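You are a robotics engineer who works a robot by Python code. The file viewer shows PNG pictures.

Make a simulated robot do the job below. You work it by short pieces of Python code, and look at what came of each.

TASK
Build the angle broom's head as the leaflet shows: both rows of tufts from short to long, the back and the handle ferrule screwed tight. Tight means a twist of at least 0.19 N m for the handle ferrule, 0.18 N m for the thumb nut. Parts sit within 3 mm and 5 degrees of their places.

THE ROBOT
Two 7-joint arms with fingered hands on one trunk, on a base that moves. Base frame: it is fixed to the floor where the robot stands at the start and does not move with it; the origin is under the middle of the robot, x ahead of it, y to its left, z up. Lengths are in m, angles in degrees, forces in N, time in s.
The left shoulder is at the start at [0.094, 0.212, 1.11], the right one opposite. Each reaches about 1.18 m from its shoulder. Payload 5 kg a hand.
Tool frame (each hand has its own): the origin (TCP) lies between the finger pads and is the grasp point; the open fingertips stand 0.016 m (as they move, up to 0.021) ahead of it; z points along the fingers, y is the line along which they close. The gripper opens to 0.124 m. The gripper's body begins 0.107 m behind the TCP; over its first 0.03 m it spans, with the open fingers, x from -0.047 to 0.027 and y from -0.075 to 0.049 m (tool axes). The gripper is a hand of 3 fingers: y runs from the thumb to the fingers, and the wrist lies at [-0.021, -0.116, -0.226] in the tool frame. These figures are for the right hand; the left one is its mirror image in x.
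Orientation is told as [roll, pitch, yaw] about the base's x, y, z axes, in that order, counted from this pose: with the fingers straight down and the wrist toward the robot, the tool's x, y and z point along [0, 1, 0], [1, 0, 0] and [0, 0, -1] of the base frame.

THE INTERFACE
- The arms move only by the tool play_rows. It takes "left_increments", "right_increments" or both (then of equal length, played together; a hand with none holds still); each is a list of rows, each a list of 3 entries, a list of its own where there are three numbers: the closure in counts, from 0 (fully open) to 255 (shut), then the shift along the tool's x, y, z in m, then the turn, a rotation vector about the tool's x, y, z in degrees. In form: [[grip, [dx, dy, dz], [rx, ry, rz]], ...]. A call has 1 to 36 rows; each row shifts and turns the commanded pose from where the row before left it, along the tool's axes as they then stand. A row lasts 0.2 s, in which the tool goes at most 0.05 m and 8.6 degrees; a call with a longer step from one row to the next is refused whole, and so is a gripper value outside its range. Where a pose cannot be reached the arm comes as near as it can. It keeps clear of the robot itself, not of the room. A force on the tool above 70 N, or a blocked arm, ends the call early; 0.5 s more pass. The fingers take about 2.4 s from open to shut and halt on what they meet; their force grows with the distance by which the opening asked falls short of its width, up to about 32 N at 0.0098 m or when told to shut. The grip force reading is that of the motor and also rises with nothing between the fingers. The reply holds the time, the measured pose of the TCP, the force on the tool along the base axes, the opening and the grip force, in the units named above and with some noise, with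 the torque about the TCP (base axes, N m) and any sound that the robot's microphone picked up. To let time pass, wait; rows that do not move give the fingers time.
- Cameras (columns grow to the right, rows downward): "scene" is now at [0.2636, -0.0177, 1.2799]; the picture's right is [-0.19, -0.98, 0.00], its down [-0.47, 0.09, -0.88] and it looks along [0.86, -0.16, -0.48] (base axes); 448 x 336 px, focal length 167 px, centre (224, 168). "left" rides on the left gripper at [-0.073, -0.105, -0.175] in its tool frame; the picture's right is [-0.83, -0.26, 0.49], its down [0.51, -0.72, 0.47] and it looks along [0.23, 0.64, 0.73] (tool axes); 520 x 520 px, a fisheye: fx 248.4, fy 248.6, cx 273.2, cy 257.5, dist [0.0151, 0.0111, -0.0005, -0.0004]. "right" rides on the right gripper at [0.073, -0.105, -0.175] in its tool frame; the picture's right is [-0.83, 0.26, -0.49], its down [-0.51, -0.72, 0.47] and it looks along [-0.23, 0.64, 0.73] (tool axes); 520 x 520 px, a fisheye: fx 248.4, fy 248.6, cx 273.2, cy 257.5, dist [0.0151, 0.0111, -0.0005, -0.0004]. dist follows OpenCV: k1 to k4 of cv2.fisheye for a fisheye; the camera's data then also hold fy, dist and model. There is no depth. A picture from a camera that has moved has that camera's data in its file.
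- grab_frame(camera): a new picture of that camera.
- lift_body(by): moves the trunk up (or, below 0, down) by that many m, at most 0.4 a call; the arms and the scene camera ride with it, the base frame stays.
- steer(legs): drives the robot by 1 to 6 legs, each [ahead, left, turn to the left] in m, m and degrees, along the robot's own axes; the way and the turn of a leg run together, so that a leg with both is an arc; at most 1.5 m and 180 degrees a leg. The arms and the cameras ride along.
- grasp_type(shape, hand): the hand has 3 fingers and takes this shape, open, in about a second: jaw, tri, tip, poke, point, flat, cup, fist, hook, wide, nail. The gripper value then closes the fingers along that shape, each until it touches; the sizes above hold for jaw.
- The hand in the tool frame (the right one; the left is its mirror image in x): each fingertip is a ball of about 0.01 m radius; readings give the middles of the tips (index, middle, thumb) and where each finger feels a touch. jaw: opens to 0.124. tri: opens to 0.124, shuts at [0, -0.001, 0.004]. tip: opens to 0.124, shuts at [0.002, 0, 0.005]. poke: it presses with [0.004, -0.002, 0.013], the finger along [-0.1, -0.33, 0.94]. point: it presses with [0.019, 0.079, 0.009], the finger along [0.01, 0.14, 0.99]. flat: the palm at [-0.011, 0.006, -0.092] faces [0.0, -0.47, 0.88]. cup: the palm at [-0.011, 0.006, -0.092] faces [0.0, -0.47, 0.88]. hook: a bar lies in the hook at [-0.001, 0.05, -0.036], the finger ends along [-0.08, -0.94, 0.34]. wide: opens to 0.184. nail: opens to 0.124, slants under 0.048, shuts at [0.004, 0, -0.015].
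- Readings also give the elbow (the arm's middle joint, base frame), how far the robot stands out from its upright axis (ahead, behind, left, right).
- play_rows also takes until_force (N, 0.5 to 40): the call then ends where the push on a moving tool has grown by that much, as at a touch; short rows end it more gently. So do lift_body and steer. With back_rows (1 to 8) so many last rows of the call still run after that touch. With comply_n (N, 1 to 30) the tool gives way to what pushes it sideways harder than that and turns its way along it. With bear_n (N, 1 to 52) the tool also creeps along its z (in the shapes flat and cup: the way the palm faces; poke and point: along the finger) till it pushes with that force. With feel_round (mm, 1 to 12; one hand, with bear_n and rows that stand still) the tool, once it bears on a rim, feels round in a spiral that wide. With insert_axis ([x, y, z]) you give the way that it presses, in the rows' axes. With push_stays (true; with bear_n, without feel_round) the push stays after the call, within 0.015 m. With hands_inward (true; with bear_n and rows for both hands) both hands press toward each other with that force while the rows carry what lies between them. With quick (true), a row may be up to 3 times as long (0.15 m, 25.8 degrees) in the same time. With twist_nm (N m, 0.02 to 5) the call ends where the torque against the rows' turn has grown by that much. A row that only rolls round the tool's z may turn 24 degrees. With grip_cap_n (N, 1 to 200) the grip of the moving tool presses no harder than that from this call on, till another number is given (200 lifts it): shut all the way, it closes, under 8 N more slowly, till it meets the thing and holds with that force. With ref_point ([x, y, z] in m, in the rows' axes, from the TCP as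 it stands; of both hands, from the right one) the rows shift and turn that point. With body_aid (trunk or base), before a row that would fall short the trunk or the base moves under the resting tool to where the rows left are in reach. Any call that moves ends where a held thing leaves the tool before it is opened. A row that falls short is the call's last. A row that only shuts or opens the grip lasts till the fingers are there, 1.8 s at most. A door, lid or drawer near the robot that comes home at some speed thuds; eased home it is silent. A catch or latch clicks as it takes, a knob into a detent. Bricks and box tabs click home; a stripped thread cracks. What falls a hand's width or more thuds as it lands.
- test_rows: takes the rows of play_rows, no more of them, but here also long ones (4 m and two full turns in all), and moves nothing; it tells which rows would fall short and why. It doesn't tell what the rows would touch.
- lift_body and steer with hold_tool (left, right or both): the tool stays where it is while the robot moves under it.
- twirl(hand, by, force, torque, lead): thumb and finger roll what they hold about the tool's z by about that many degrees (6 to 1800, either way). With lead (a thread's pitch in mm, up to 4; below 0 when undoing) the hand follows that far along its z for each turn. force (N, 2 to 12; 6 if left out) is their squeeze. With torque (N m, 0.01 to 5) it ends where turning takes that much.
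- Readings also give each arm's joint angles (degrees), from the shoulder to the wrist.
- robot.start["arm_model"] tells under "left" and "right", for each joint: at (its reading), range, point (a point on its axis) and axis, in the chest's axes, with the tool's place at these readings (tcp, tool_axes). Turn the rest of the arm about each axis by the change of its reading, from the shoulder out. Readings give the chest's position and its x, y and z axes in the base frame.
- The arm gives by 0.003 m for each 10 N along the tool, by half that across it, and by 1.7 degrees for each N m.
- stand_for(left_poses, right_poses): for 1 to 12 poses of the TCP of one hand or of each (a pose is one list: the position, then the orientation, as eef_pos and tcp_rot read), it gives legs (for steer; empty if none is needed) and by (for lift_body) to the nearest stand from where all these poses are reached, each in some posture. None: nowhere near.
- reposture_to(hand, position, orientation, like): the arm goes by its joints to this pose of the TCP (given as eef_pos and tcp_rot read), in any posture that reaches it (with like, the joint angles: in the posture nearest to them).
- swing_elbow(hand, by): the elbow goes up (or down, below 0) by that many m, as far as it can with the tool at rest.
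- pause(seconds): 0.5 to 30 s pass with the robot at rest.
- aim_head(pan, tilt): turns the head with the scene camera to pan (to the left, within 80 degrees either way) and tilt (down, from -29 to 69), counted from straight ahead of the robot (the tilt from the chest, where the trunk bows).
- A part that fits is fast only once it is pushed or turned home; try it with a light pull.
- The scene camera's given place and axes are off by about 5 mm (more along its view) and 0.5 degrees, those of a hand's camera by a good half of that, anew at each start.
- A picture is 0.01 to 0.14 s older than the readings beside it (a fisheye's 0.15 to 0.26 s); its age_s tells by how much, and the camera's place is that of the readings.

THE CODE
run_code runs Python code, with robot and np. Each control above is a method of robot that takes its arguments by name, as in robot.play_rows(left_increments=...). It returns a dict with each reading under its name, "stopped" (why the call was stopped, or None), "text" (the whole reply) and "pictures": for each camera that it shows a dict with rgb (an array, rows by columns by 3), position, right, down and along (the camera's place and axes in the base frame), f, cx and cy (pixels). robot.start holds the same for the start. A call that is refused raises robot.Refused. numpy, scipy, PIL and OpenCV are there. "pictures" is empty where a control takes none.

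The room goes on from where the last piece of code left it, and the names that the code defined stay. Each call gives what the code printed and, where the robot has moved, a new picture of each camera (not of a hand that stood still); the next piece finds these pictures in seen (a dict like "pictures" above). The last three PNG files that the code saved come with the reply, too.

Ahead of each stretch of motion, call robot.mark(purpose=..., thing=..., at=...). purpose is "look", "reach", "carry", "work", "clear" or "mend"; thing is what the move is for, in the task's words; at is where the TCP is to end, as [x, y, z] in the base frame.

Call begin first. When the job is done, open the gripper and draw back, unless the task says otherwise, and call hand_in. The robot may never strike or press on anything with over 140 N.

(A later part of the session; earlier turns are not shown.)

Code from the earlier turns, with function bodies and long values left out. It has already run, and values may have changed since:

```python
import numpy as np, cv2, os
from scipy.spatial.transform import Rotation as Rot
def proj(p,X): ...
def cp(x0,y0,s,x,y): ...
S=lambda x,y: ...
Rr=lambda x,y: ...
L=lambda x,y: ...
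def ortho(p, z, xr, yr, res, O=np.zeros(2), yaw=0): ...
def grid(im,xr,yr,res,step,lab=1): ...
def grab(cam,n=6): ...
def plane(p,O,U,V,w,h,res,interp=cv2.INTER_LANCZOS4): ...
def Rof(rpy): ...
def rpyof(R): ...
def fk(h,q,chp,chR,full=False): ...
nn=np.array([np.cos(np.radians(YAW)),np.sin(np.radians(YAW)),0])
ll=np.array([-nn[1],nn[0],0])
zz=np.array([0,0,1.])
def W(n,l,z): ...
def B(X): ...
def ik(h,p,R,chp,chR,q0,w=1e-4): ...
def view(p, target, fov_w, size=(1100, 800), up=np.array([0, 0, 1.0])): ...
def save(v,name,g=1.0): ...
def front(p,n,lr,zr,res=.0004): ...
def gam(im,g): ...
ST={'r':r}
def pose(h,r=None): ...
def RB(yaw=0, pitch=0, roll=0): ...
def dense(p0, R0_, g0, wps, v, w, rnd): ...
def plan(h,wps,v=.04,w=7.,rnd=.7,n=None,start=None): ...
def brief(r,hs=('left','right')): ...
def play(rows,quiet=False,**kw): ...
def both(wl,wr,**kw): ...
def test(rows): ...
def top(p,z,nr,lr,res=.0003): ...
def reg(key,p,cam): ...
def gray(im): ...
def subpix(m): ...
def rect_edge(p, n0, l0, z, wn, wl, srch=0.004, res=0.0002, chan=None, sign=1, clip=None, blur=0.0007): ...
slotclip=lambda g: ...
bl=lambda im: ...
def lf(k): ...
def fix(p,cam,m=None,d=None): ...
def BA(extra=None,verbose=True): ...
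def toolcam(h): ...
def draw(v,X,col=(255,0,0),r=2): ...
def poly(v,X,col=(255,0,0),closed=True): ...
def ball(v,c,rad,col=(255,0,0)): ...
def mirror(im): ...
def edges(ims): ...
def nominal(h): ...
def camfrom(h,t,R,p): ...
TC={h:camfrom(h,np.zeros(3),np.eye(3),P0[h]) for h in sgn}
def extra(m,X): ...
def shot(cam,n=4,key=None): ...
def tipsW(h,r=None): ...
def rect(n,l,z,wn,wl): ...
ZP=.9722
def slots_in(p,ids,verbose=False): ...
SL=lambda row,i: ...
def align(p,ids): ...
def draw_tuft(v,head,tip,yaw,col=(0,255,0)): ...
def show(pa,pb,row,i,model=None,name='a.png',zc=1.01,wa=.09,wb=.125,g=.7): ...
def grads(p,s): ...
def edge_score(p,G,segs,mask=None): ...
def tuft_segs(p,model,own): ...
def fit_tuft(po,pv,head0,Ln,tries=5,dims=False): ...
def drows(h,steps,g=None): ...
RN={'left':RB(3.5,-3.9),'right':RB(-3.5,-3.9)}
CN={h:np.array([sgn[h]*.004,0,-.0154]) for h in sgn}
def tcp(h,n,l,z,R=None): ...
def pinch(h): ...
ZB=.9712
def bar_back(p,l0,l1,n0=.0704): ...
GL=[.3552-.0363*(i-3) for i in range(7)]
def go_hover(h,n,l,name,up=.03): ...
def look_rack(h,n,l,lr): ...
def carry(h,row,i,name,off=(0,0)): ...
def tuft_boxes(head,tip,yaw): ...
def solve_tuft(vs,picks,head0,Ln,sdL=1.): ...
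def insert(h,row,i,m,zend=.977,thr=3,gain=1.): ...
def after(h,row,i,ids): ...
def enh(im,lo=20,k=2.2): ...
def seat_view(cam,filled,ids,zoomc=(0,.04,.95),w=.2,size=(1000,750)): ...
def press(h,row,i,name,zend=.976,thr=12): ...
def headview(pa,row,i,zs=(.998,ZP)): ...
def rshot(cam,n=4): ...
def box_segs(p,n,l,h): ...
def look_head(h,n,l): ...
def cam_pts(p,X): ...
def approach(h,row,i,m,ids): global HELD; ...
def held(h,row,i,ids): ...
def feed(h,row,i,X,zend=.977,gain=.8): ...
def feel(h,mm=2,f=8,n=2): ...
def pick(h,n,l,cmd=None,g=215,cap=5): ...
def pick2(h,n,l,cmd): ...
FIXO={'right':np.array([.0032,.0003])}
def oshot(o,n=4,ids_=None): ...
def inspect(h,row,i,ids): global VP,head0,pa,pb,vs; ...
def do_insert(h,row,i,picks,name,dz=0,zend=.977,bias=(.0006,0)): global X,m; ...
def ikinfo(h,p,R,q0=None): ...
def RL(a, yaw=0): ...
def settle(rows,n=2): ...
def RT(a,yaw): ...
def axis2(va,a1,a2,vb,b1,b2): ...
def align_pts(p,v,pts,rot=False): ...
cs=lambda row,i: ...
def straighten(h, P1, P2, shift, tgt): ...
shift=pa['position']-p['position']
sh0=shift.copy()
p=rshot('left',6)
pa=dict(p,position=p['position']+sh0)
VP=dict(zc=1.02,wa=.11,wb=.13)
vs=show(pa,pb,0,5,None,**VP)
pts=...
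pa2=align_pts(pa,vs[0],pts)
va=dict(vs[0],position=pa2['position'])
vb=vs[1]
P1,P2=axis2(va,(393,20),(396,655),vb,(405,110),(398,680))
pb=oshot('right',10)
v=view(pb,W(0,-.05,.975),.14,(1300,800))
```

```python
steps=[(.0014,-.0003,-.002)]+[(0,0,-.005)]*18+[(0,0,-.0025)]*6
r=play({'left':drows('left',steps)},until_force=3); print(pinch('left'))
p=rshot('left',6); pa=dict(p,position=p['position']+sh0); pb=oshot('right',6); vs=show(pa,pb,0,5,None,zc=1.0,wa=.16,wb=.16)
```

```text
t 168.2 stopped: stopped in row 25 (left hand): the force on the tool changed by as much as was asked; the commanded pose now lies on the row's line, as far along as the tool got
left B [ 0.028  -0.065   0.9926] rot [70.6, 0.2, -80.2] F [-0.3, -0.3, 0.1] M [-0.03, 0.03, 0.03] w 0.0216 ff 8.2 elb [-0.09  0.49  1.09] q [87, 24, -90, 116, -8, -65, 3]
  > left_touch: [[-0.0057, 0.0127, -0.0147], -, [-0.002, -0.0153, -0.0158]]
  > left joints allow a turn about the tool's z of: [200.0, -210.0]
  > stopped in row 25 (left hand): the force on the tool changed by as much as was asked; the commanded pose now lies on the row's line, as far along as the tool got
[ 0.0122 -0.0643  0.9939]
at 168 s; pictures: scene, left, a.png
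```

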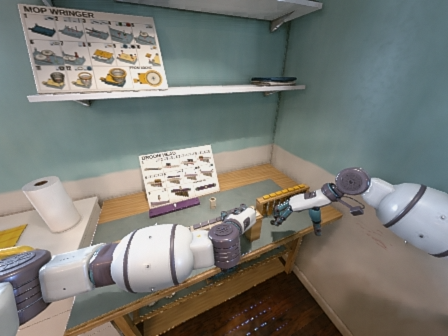

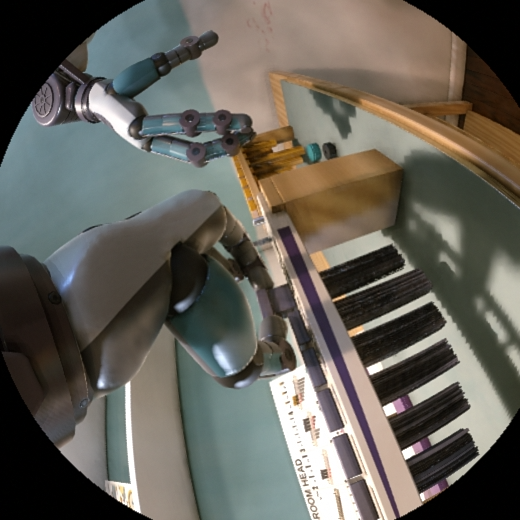

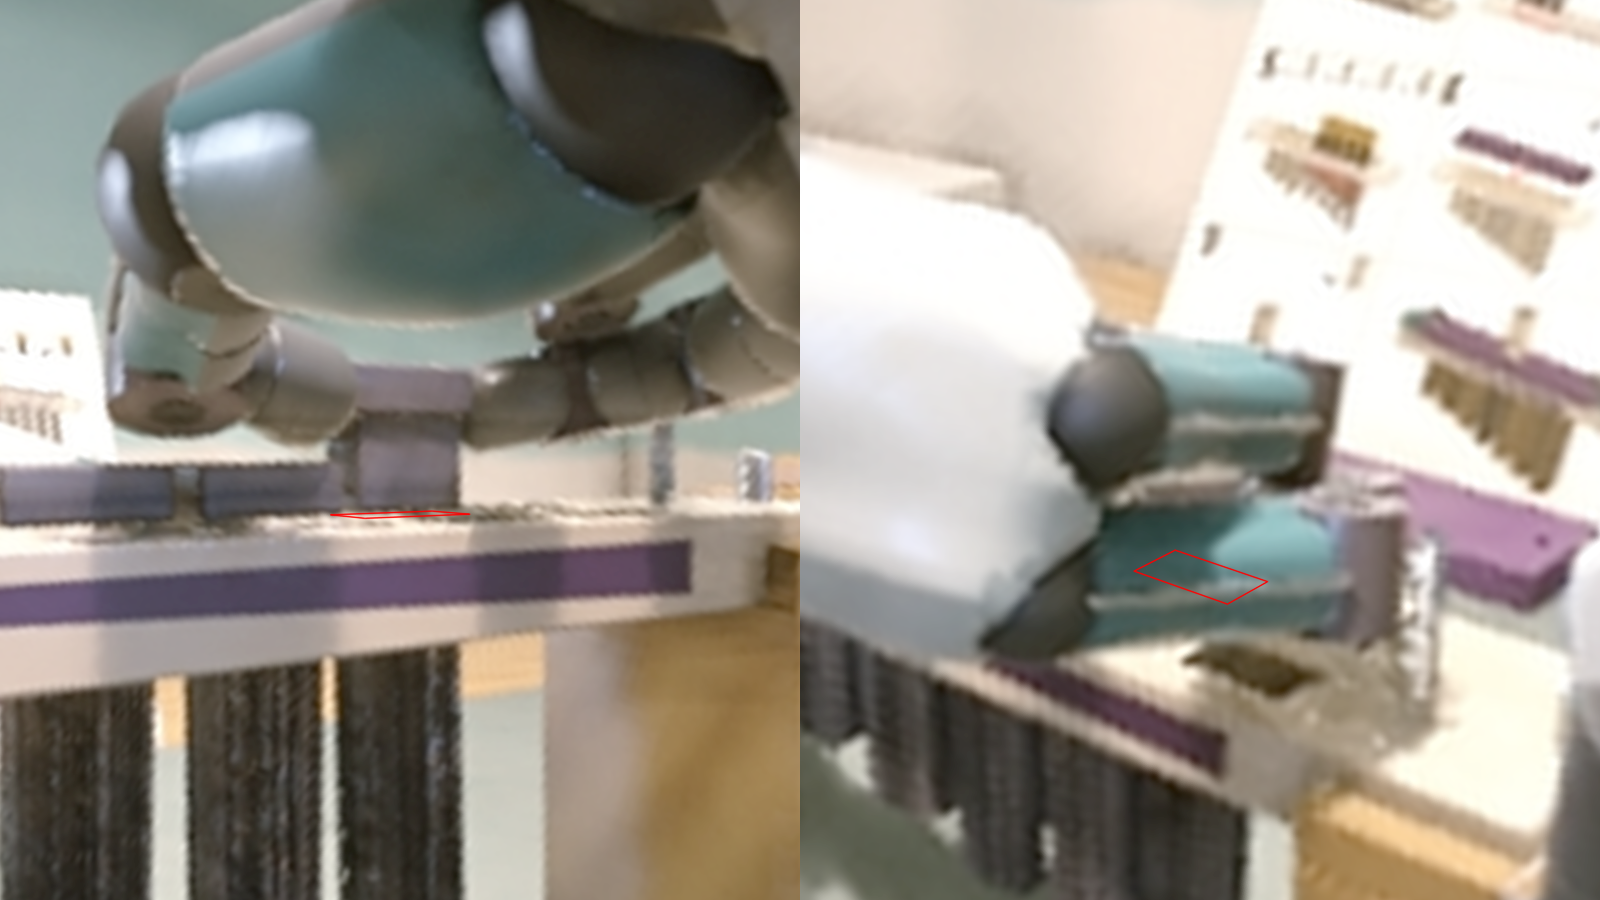

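```python
r=feel('left',mm=2,f=6)
p=rshot('left',6); pa=dict(p,position=p['position']+sh0); save(view(pa,W(*SL(0,5),.975),.14,(1100,900)),'a.png',.7)
```

```text
t 172.3 stopped: stopped in row 2 (left hand): it sank and bears again, or is held from two sides; the commanded pose is now the measured one
left B [ 0.0284 -0.0655  0.9878] rot [70.4, 0.8, -79.6] F [0.6, -0.9, 3.3] M [0.06, 0.06, -0.02] w 0.0198 ff 14.2 elb [-0.1   0.49  1.09] q [86, 24, -89, 116, -7, -65, 2]
  > left_touch: [[-0.0052, 0.013, -0.0128], -, [-0.0043, -0.0159, -0.0131]]
  > left joints allow a turn about the tool's z of: [200.0, -210.0]
  > the left tool went since the first touch: [-0.0007, -0.001, -0.0039]
  > stopped in row 2 (left hand): it sank and bears again, or is held from two sides; the commanded pose is now the measured one
pinch [ 0.0126 -0.065   0.9892]
at 172 s; pictures: scene, left, a.png
```

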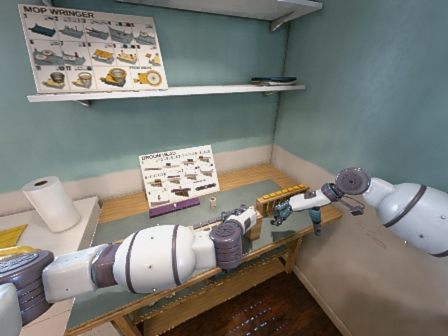

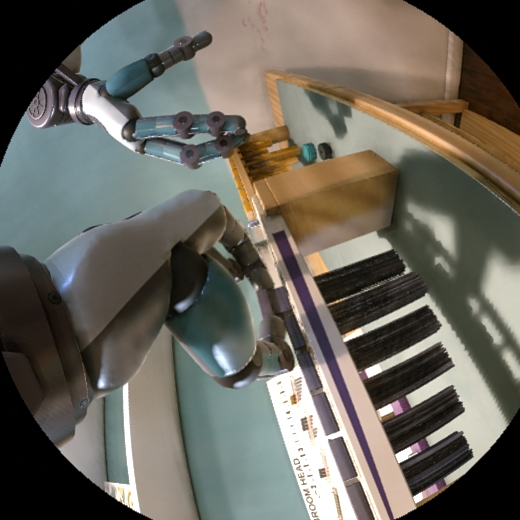

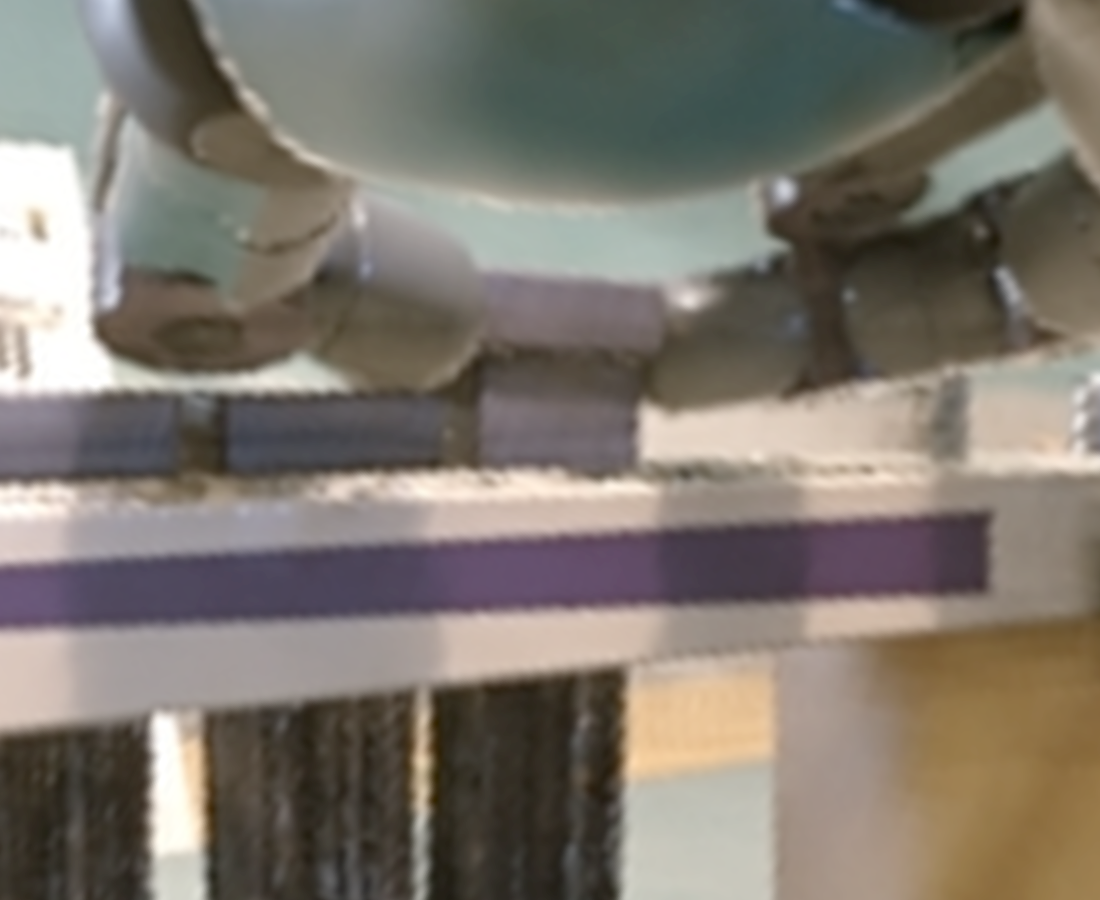

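```python
robot.mark(purpose='clear',thing='grey tuft 6',at=(pose('left')[0]+[0,0,.002]).tolist())
r=play({'left':drows('left',[(0,.001,.002)],188)+drows('left',[(0,0,0)]*2,188)})
p=rshot('left',6); pa=dict(p,position=p['position']+sh0); save(view(pa,W(*SL(0,5),.975),.14,(1100,900)),'a.png',.7)
```

```text
t 173.3 stopped: None
left B [ 0.0282 -0.0644  0.9895] rot [70.4, 0.8, -79.6] F [-1.7, 3.1, 0.5] M [0.0, 0.01, -0.11] w 0.0318 ff 0.1 elb [-0.1   0.49  1.09] q [86, 24, -89, 116, -7, -65, 2]
  > left_touch: [[-0.0019, 0.0578, -0.0246], -, -]
  > left joints allow a turn about the tool's z of: [200.0, -210.0]
at 173 s; pictures: scene, left, a.png
```

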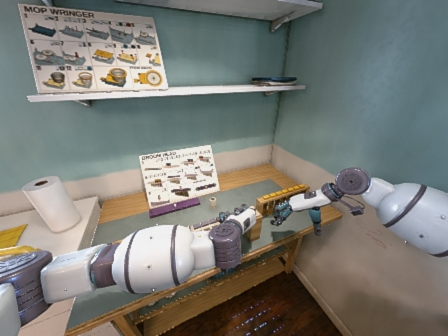

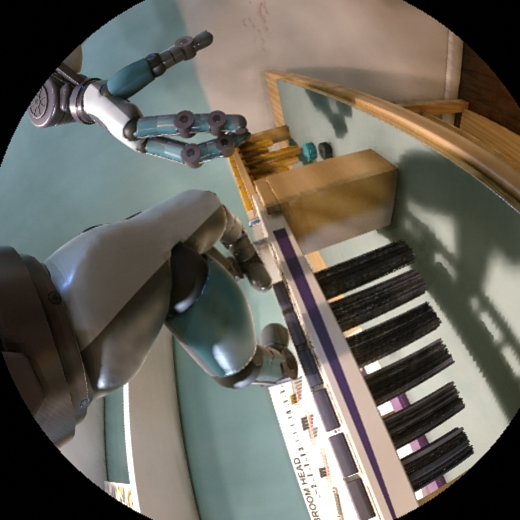

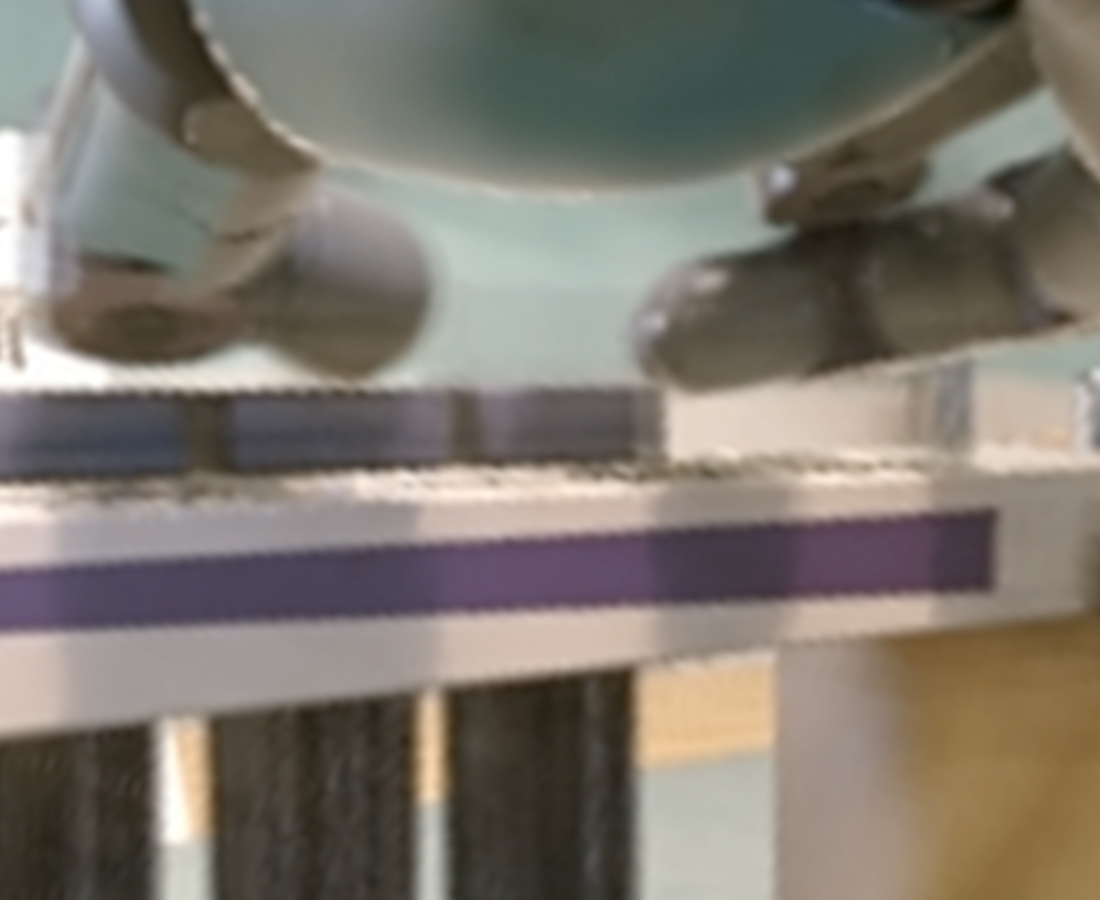

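```python
t,R=pose('left'); print('stud touch',B(t+R@np.array([-0.0019,0.0578,-0.0246])))
SIDE=dict(pa); SIDEraw=dict(p)
b=pinch('left'); Rn=RN['left']
wp=[(tcp('left',b[0]-.002,b[1]+.006,b[2]+.008,R),R,205,.008),(tcp('left',b[0]-.002,b[1]+.015,1.04,R),R,212,.02),(tcp('left',.05,.30,1.06,Rn),Rn,212,.04),(tcp('left',.0542,GL[2]-.015,1.04),Rn,212,.03),(tcp('left',.0542,GL[2],1.02),Rn,212,.018),(tcp('left',.0542,GL[2],.997),Rn,212,.011)]
rows={'left':settle(plan('left',wp,rnd=.6))}
t_=robot.test_rows(left_increments=rows['left'])['text']; print(len(rows['left']),t_)
if t_.startswith('every'):
    robot.mark(purpose='reach',thing='grey tuft 7 (longest)',at=tcp('left',.0542,GL[2],.981).tolist())
    r=play(rows); hn,hl,s=look_head('left',.054,GL[2])
```

```text
stud touch [ 0.0024 -0.1214  0.9952]
30 every row is in reach
left fingertips at the last pose, as now bent (base frame): [[0.811, 0.086, 0.999], [0.775, 0.093, 1.046], [0.758, 0.072, 0.996]]
t 179.7 stopped: None
left B [0.0534 0.3936 0.9829] rot [0.4, -3.8, 15.9] F [-0.1, 0.3, -0.3] M [-0.02, -0.01, -0.02] w 0.0207 ff 0.1 elb [-0.29  0.77  1.06] q [50, 56, -29, 130, 31, -92, 60]
  > left joints allow a turn about the tool's z of: [240.0, -30.0]
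head 0.0529 0.3894 score 3.95 pinch [0.0526 0.3895 0.9982]
at 180 s; pictures: scene, left, a.png
```

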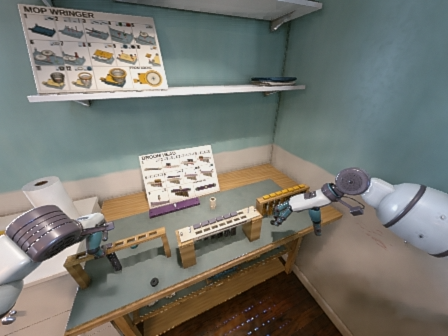

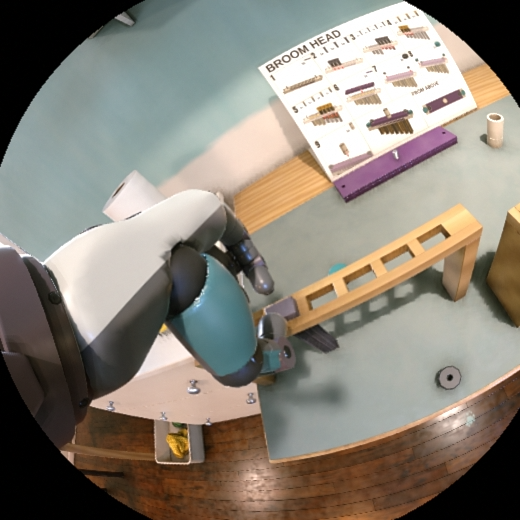

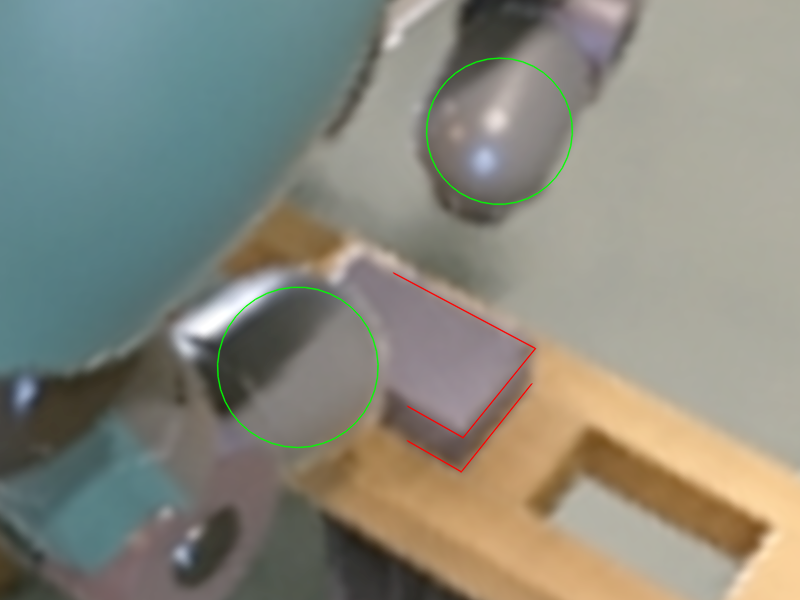

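```python
def pick(h,n,l,g=215,cap=7,bear=5):
    b=pinch(h); dn,dl=.8*(n-b[0]),.8*(l-b[1]); dz=ZB+.0135-b[2]
    k=max(2,int(np.ceil(-dz/.0045)))
    steps=[(dn/2 if i<2 else 0,dl/2 if i<2 else 0,dz/k) for i in range(k)]+[(0,0,-.002)]*5
    r=play({h:drows(h,steps,g)},until_force=4); print('pinch',pinch(h))
    z=pinch(h)[2]
    if not r['stopped'] or z>ZB+.0128 or z<ZB+.007: print('CHECK'); return False
    r=play({h:[[255,[0,0,0],[0,0,0]]]},grip_cap_n=cap,bear_n=bear); print('pinch',pinch(h),r[h+'_fingertips'])
    return True
ok=pick('left',.0532,.390)
pl=rshot('left',4); v=view(pl,W(.054,GL[2],.975),.09,(900,700)); save(v,'a.png',.8)
n7,l7=SL(0,6); b=pinch('left')
test({'left':plan('left',[(tcp('left',b[0],b[1],1.14),RN['left'],255),(tcp('left',n7,l7,1.14),RN['left'],255),(tcp('left',n7,l7,.98),RN['left'],255)])})
```

```text
t 181.8 stopped: stopped in row 8 (left hand): the force on the tool changed by as much as was asked; the commanded pose now lies on the row's line, as far along as the tool got
left B [0.055  0.3949 0.9668] rot [0.4, -3.8, 15.9] F [0.1, 1.0, 0.1] M [-0.03, 0.0, 0.01] w 0.0199 ff 0.0 elb [-0.3   0.77  1.05] q [49, 56, -29, 129, 30, -91, 60]
  > left_touch: [-, -, [0.0018, -0.015, -0.006]]
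  > left joints allow a turn about the tool's z of: [240.0, -30.0]
  > stopped in row 8 (left hand): the force on the tool changed by as much as was asked; the commanded pose now lies on the row's line, as far along as the tool got
pinch [0.0542 0.3907 0.9821]
t 183.4 stopped: None
left B [0.0546 0.3948 0.9665] rot [0.3, -3.8, 15.9] F [-2.4, -0.3, 5.7] M [-0.04, 0.04, -0.03] w 0.0128 ff 6.8 elb [-0.3   0.77  1.05] q [49, 56, -29, 129, 30, -91, 60]
  > left_touch: [[-0.0059, 0.0078, -0.0136], -, [-0.0036, -0.0121, -0.0112]]
  > left joints allow a turn about the tool's z of: [240.0, -30.0]
pinch [0.0539 0.3906 0.9818] [[-0.005, 0.0153, -0.015], [0.0128, -0.0039, -0.0674], [-0.0027, -0.0179, -0.0168]]
every row is in reach
left fingertips at the last pose, as now bent (base frame): [[0.867, -0.399, 0.98], [0.839, -0.388, 1.031], [0.834, -0.406, 0.979]]
at 183 s; pictures: scene, left, a.png
```

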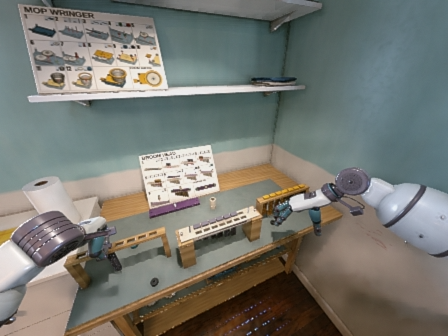

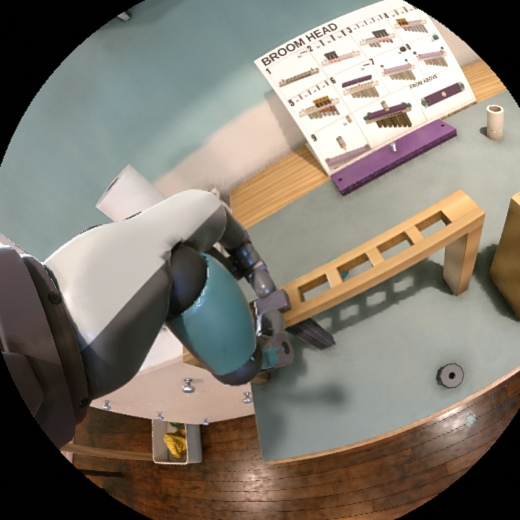

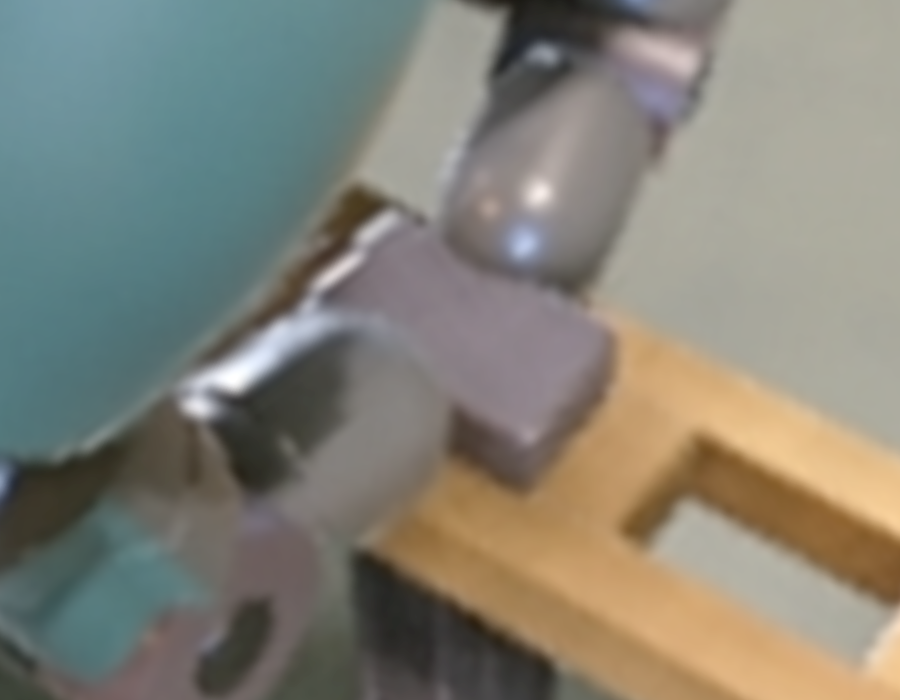

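```python
def head_in_cam(h):
    p=grab(h,4); tc=fix(dict(TC[h],rgb=p['rgb']),h); v=view(tc,CN[h],.06,(600,600),up=np.array([0,0,-1.])); return gam(v['rgb'],.7)
im0=head_in_cam('left')
robot.mark(purpose='carry',thing='grey tuft 7 (longest)',at=tcp('left',n7,l7,.982).tolist())
b=pinch('left')
r=play({'left':plan('left',[(tcp('left',b[0],b[1],b[2]+.01),RN['left'],255,.008),(tcp('left',b[0],b[1],1.085),RN['left'],255,.014)],rnd=.6)},grip_cap_n=8)
im1=head_in_cam('left'); save(np.hstack([im0,im1]),'a.png')
```

```text
t 186.2 stopped: None
left B [0.0539 0.3936 1.0681] rot [-0.3, -4.1, 15.9] F [0.3, 0.1, -0.1] M [0.01, 0.02, 0.02] w 0.0125 ff 8.1 elb [-0.26  0.76  1.08] q [58, 56, -26, 131, 38, -100, 58]
  > left_touch: [[-0.005, 0.0078, -0.0149], -, [-0.0038, -0.0086, -0.0156]]
  > left joints allow a turn about the tool's z of: [240.0, -90.0]
at 186 s; pictures: scene, left, a.png
```

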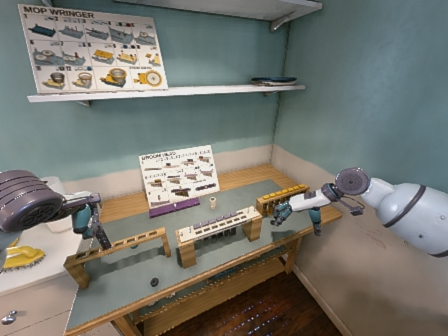

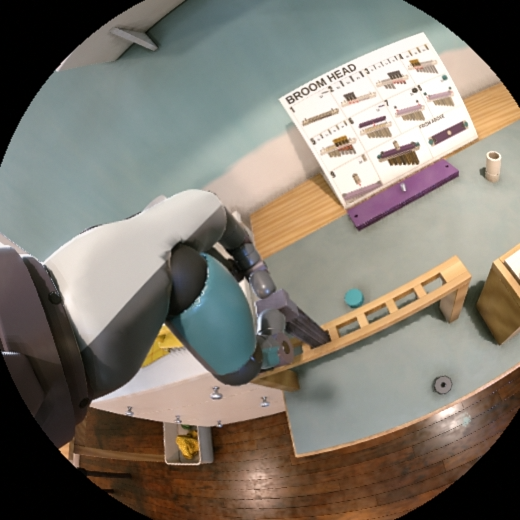

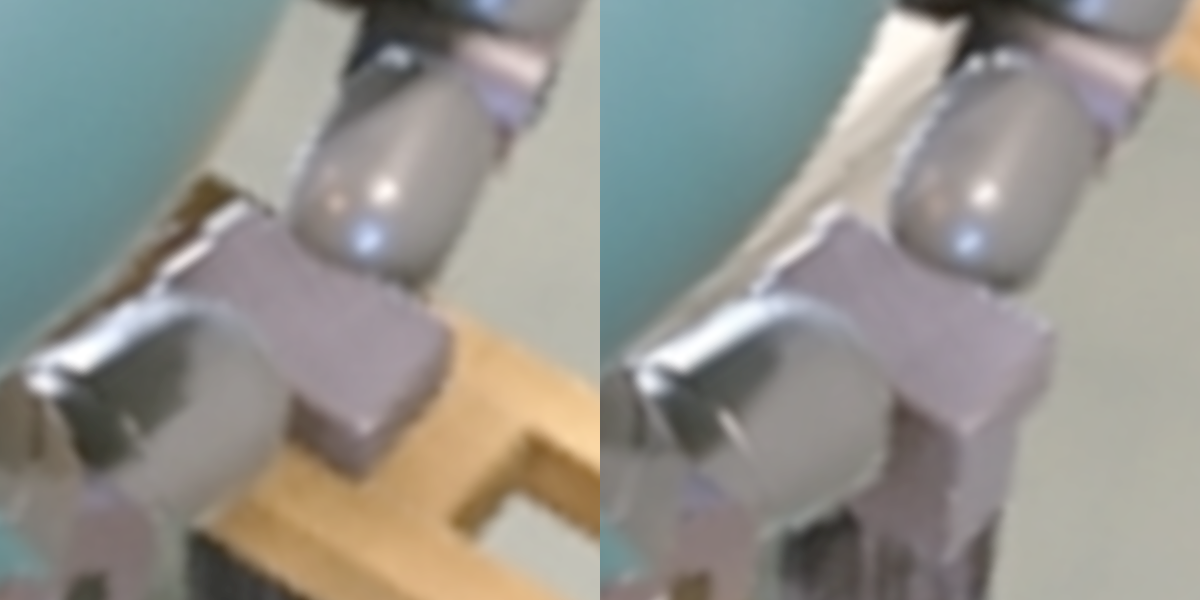

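```python
LN=[.078+.0088*k for k in range(7)]
def carry_wp(h,row,i,b,off=(0,0)):
    n,l=SL(row,i); n+=off[0]; l+=off[1]; zt=.985+.002+LN[i]; s=np.sign(l-b[1]); R=RN[h]
    return [(tcp(h,b[0],b[1],zt+.006),R,255,.015),(tcp(h,b[0]-.002,b[1]+s*.02,zt+.022),R,255,.018),(tcp(h,n+.008,l-s*.035,zt+.022),R,255,.036),(tcp(h,n,l,zt+.012),R,255,.018),(tcp(h,n,l,zt),R,255,.01)]
b=pinch('left')
r=play({'left':settle(plan('left',carry_wp('left',0,6,b),rnd=.7),1)})
ids=[(1,6),(1,5),(1,4)]
FIXO.pop('right'); IDO=[(1,i) for i in range(0,4)]
inspect('left',0,6,ids); slots_in(pa,ids,True); slots_in(pb,IDO,True)
```

```text
t 191.1 stopped: None
left B [ 0.0162 -0.0865  1.1012] rot [0.3, -3.8, 15.8] F [0.0, 0.6, -0.2] M [0.02, 0.01, 0.01] w 0.0125 ff 7.9 elb [-0.05  0.36  1.32] q [115, 10, -90, 100, 53, -101, 102]
  > left_touch: [[-0.0048, 0.0082, -0.0146], -, [-0.004, -0.0093, -0.0156]]
  > left joints allow a turn about the tool's z of: [250.0, -100.0]
align [-0.1 -1.4] spread [0.1 0.6]
align [1.8 0.7] spread [0.1 1. ]
head0 [ 0.0155 -0.0893  1.1145] slot (0.01346, -0.0928)
[[-0.1  0.   0.1]
 [-0.4  1.1  0. ]]
[[ 3.1 -0.1 -0.2  0.2]
 [ 2.9  1.   0.5 -0.6]]
at 191 s; pictures: scene, left, a.png
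```

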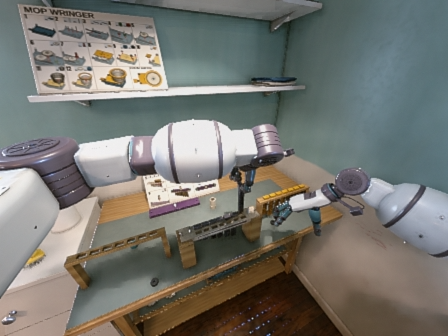

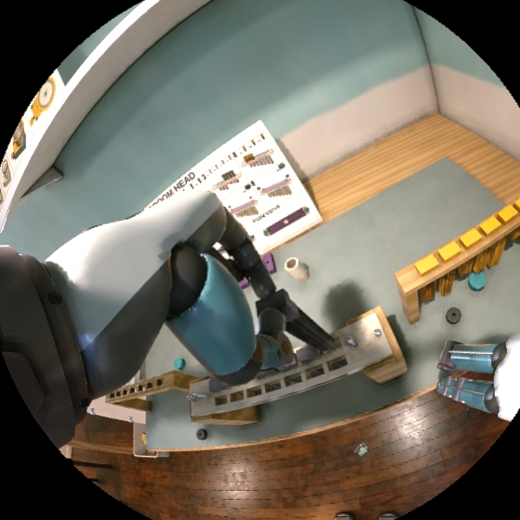

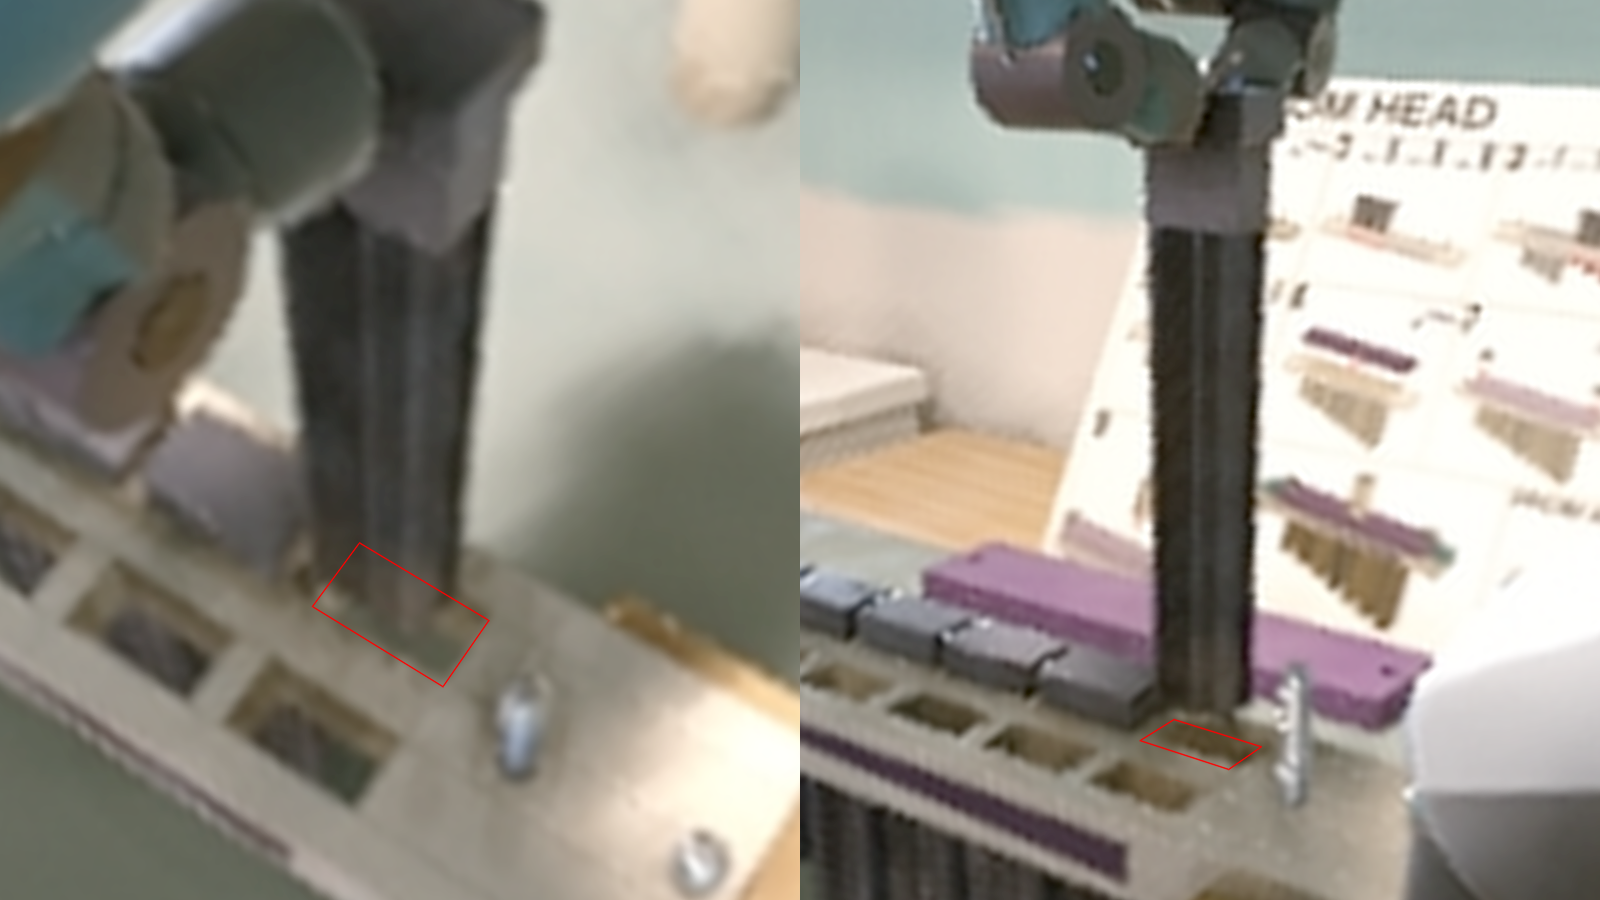

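```python
def approach(h,row,i,m,ids):
    global HELD
    head,tip=W(*m[0]),W(*m[1]); HELD=cam_pts(pa,[head,tip]); t,R=pose(h); off=W(*pinch(h))+[0,0,-.002]-W(*head0)
    a=(head-tip); Ln=np.linalg.norm(a); a/=Ln
    dR=Rot.from_rotvec(np.cross(a,zz)); tip2=W(*SL(row,i),ZP+.0045); head2=tip2+zz*Ln
    dR=Rot.from_rotvec(zz*np.radians(np.clip(-.35-m[2],-2,2)))*dR
    t2=head2+off+dR.apply(t-(head+off))
    print('turn',np.degrees(B(dR.as_rotvec()+W(0,0,0))).round(1),'move',((B(t2)-B(t))*1000).round(1))
    rows=[];Rp=R;pp=t
    for u,w in [(.6,.2),(1,.6),(1,1)]:
        Rj=Rot.from_rotvec(dR.as_rotvec()*u).as_matrix()@R; pj=t+(t2-t)*[u,u,w]
        rows.append([255,(Rp.T@(pj-pp)).tolist(),np.degrees(Rot.from_matrix(Rp.T@Rj).as_rotvec()).tolist()]); Rp=Rj;pp=pj
    play({h:settle(rows,1)}); return held(h,row,i,ids)
picks=[('bvFR',(492,240)),('bvFR',(458,560)),('bvNL',(280,240)),('bvNL',(314,540)),('b1NR',(410,634)),('b1NRNL',(355,598)),('h0NR',(463,105)),('h0FR',(550,6)),
('bvNL',(1149,250)),('bvNL',(1157,660)),('bvFR',(1265,250)),('bvFR',(1249,690)),('b1NRFR',(1228,712))]
do_insert('left',0,6,picks,'grey tuft 7 (longest)',dz=.001)
```

```text
res [ 0.2  0.8  1.6  0.4  2.1  0.5 -0.4 -0.2  1.   1.1 -1.1 -2.  -2.3 -2.8 -1.8  0.7  0.2 -0.4 -0.5 -0.3 -0.5]
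head [  15.7  -90.1 1115.1] tip [ 12.6 -91.3 984. ] yaw -0.7 len 131.1
turn [ 0.6 -1.4  0.4] move [-1.9 -2.6 -7.2]
t 192.1 stopped: None
left B [ 0.0138 -0.0898  1.0917] rot [0.6, -5.0, 16.4] F [0.0, -0.2, 0.9] M [-0.03, 0.02, -0.01] w 0.0125 ff 7.8 elb [-0.05  0.36  1.31] q [115, 9, -91, 100, 52, -102, 104]
  > left_touch: [[-0.0051, 0.0083, -0.014], -, [-0.0045, -0.009, -0.0161]]
  > left joints allow a turn about the tool's z of: [250.0, -80.0]
align [ 2.6 -0.2] spread [1.1 1. ]
head,tip minus slot [[-3.0, -1.8, 133.4], [-3.5, -2.3, 2.2]]
OFF
align [2.4 2.3] spread [0.2 1. ]
at 192 s; pictures: scene, left, a.png
```

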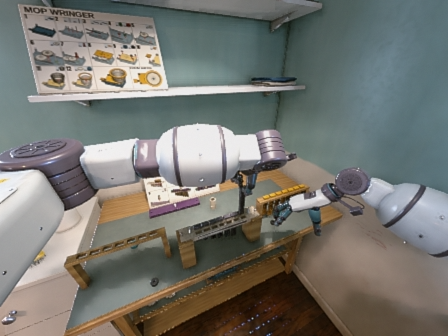

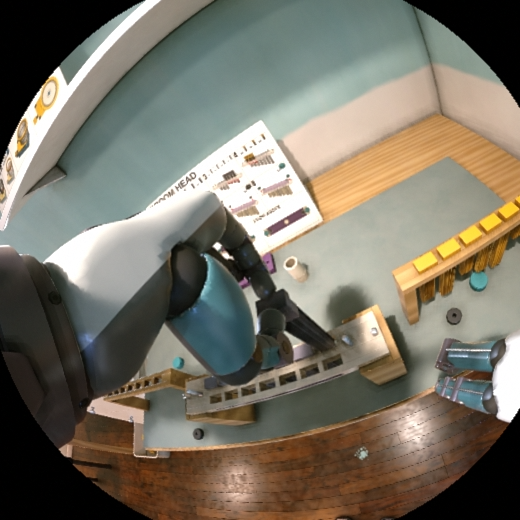

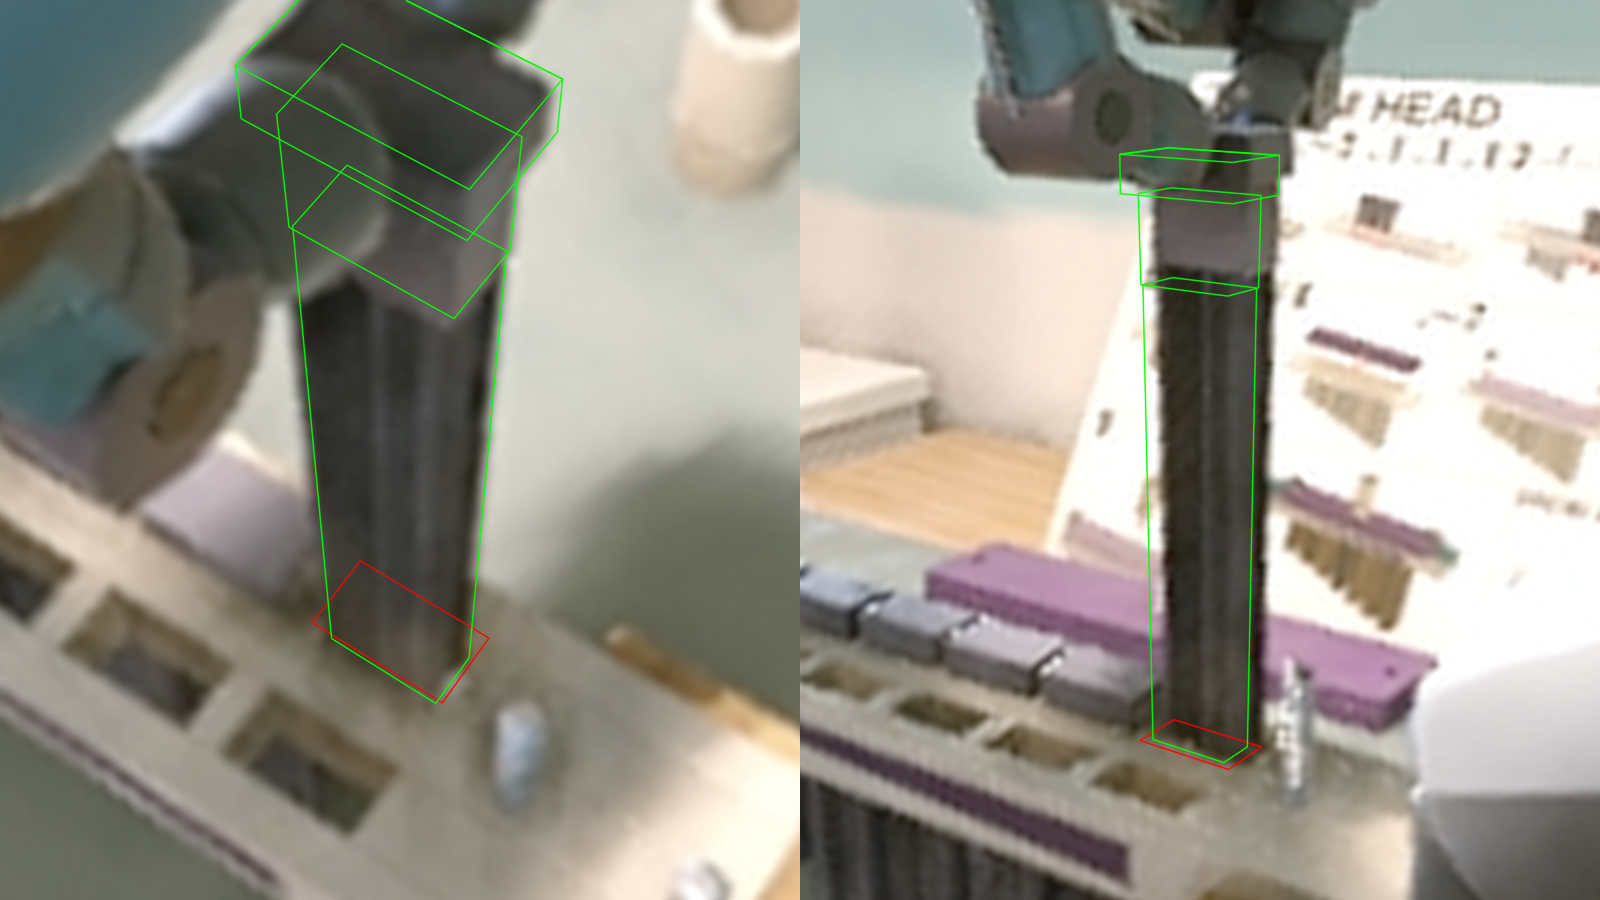

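```python
def align(p,ids,verbose=True,rng=5):
    res=.0002; m=rng*1e-3+.003; tot=None; ks=int(rng*1e-3/res); pk=[]
    for row,i in ids:
        n0,l0=SL(row,i); wn,wl=.0130,.0242
        nr=(n0-wn/2-m,n0+wn/2+m); lr=(l0-wl/2-m,l0+wl/2+m)
        g=cv2.GaussianBlur(np.log(top(p,ZP,nr,lr,res).astype(np.float32).mean(2)+10),(0,0),2.5)
        gy,gx=np.gradient(g); c=int(round(m/res)); a=int(round(wl/res)); b=int(round(wn/res))
        GX=cv2.blur(gx,(1,int(b*.7)|1)); GY=cv2.blur(gy,(int(a*.7)|1,1))
        def w(G,y,x): return G[y-ks:y+ks+1,x-ks:x+ks+1]
        sides=[-w(GX,c+b//2,c),w(GX,c+b//2,c+a),-w(GY,c,c+a//2),w(GY,c+b,c+a//2)]
        sc=sum(np.log1p(np.maximum(s,0)/.004) for s in sides); tot=sc if tot is None else tot+sc
        x,y,_=subpix(sc); pk.append((-(y-ks)*res,-(x-ks)*res))
    x,y,s=subpix(tot); d=np.array([-(y-ks)*res,-(x-ks)*res])
    if verbose: print('align',(d*1000).round(1),'each',(np.array(pk)*1000).round(1).tolist())
    return dict(p,position=p['position']-d[0]*nn-d[1]*ll)
IDO=[(1,i) for i in range(7)]
p,X=held('left',0,6,ids); pb=oshot('right',6)
vs=show(p,pb,0,6,(X[0],X[1],-.35),**VP)
out=[]
for v in vs:
    v=dict(v); v['rgb']=gam(v['rgb'],.7); draw_tuft(v,X[0],X[1],-.35)
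    for k in [(1,6),(1,5),(1,4),(0,6)]: draw(v,cs(*k),r=3)
    out.append(v['rgb'])
save(np.hstack(out),'a.png')
```

```text
align [ 1.8 -0.9] each [[1.9, -0.9], [1.7, -0.9], [1.7, -1.1]]
head,tip minus slot [[-2.2, -1.1, 133.4], [-2.6, -1.5, 2.2]]
align [4.2 0.6] each [[4.4, 1.8], [3.5, 1.9], [4.1, 1.5], [3.7, 1.2], [4.3, 0.4], [4.5, -0.2], [4.1, 0.3]]
at 192 s; pictures: a.png
```

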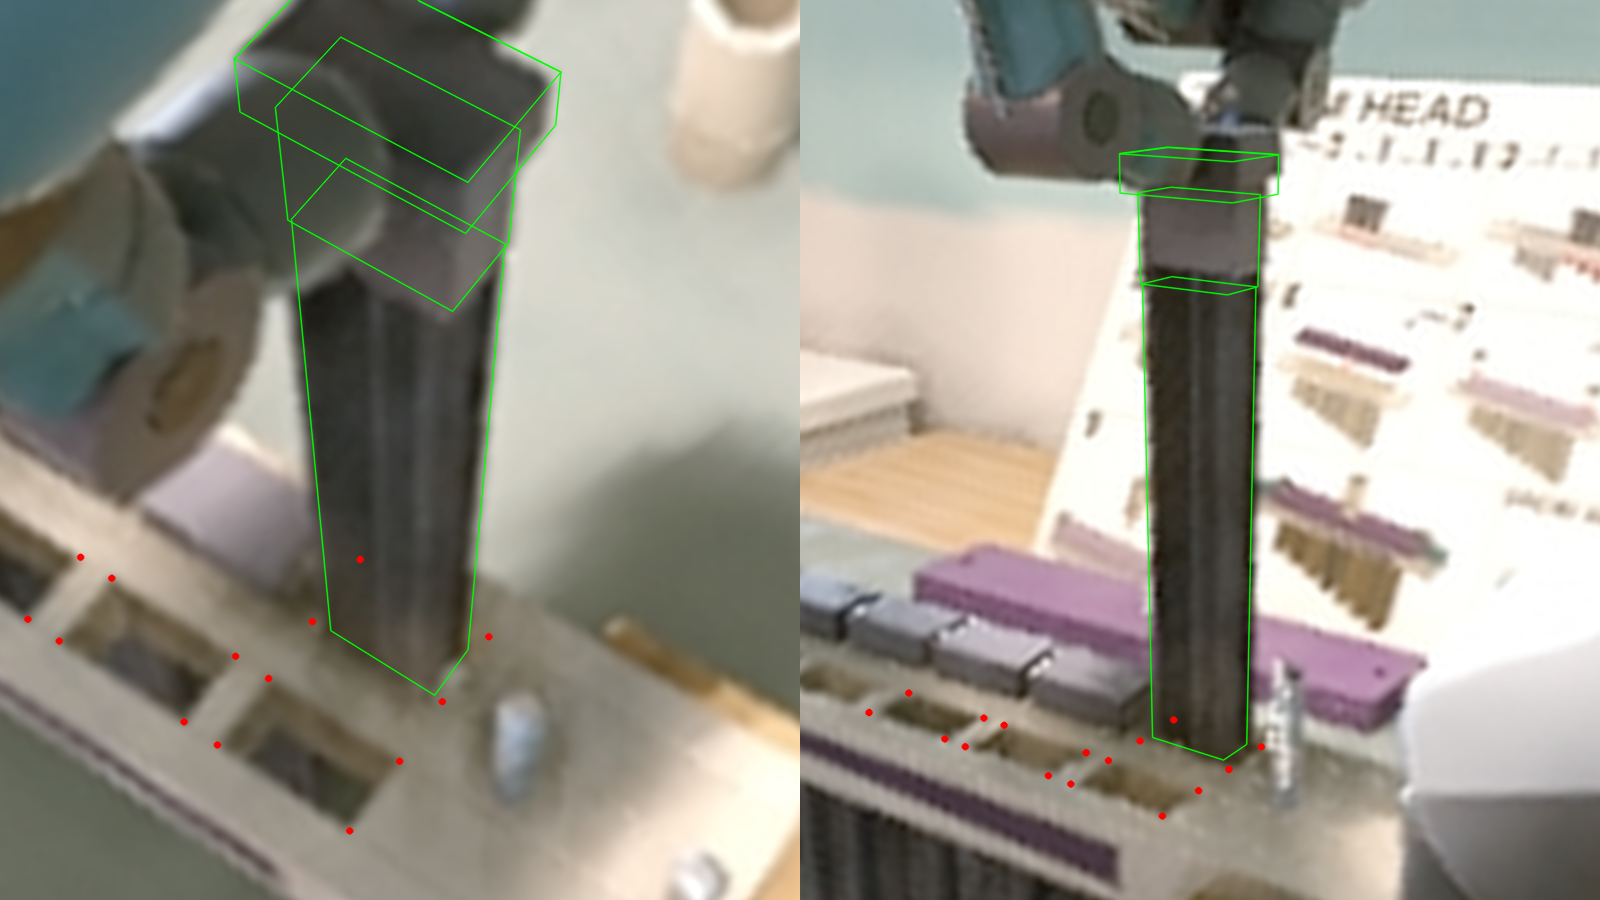

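```python
z=feed('left',0,6,X-[.0005,0,0],gain=.85)
if .994<z<1.008:
    held('left',0,6,ids); robot.mark(purpose='work',thing='grey tuft 7 (longest)',at=tcp('left',n7,l7,.982).tolist()); feel('left')
_=show(align(rshot('left',3),ids),oshot('right'),0,6,zc=.99)
```

```text
t 193.2 stopped: stopped in row 3 (left hand): the force on the tool changed by as much as was asked; the commanded pose now lies on the row's line, as far along as the tool got
left B [ 0.0149 -0.0888  1.0912] rot [0.7, -5.0, 16.4] F [0.4, 0.3, -0.5] M [0.0, -0.01, -0.02] w 0.012 ff 7.6 elb [-0.05  0.36  1.31] q [115, 9, -90, 100, 52, -102, 103]
  > left_touch: [[-0.0054, 0.009, -0.015], -, [-0.004, -0.0071, -0.0164]]
  > left joints allow a turn about the tool's z of: [250.0, -80.0]
  > stopped in row 3 (left hand): the force on the tool changed by as much as was asked; the commanded pose now lies on the row's line, as far along as the tool got
pinch [ 0.0138 -0.093   1.1065]
align [ 0.9 -1. ] each [[1.0, -1.1], [0.8, -1.0], [0.9, -1.0]]
align [3.6 0.2] each [[3.7, 1.3], [3.7, 1.1], [3.1, 1.2], [3.3, 0.5], [3.9, -0.2], [3.8, -0.6], [3.6, -0.0]]
at 193 s; pictures: scene, a.png
```

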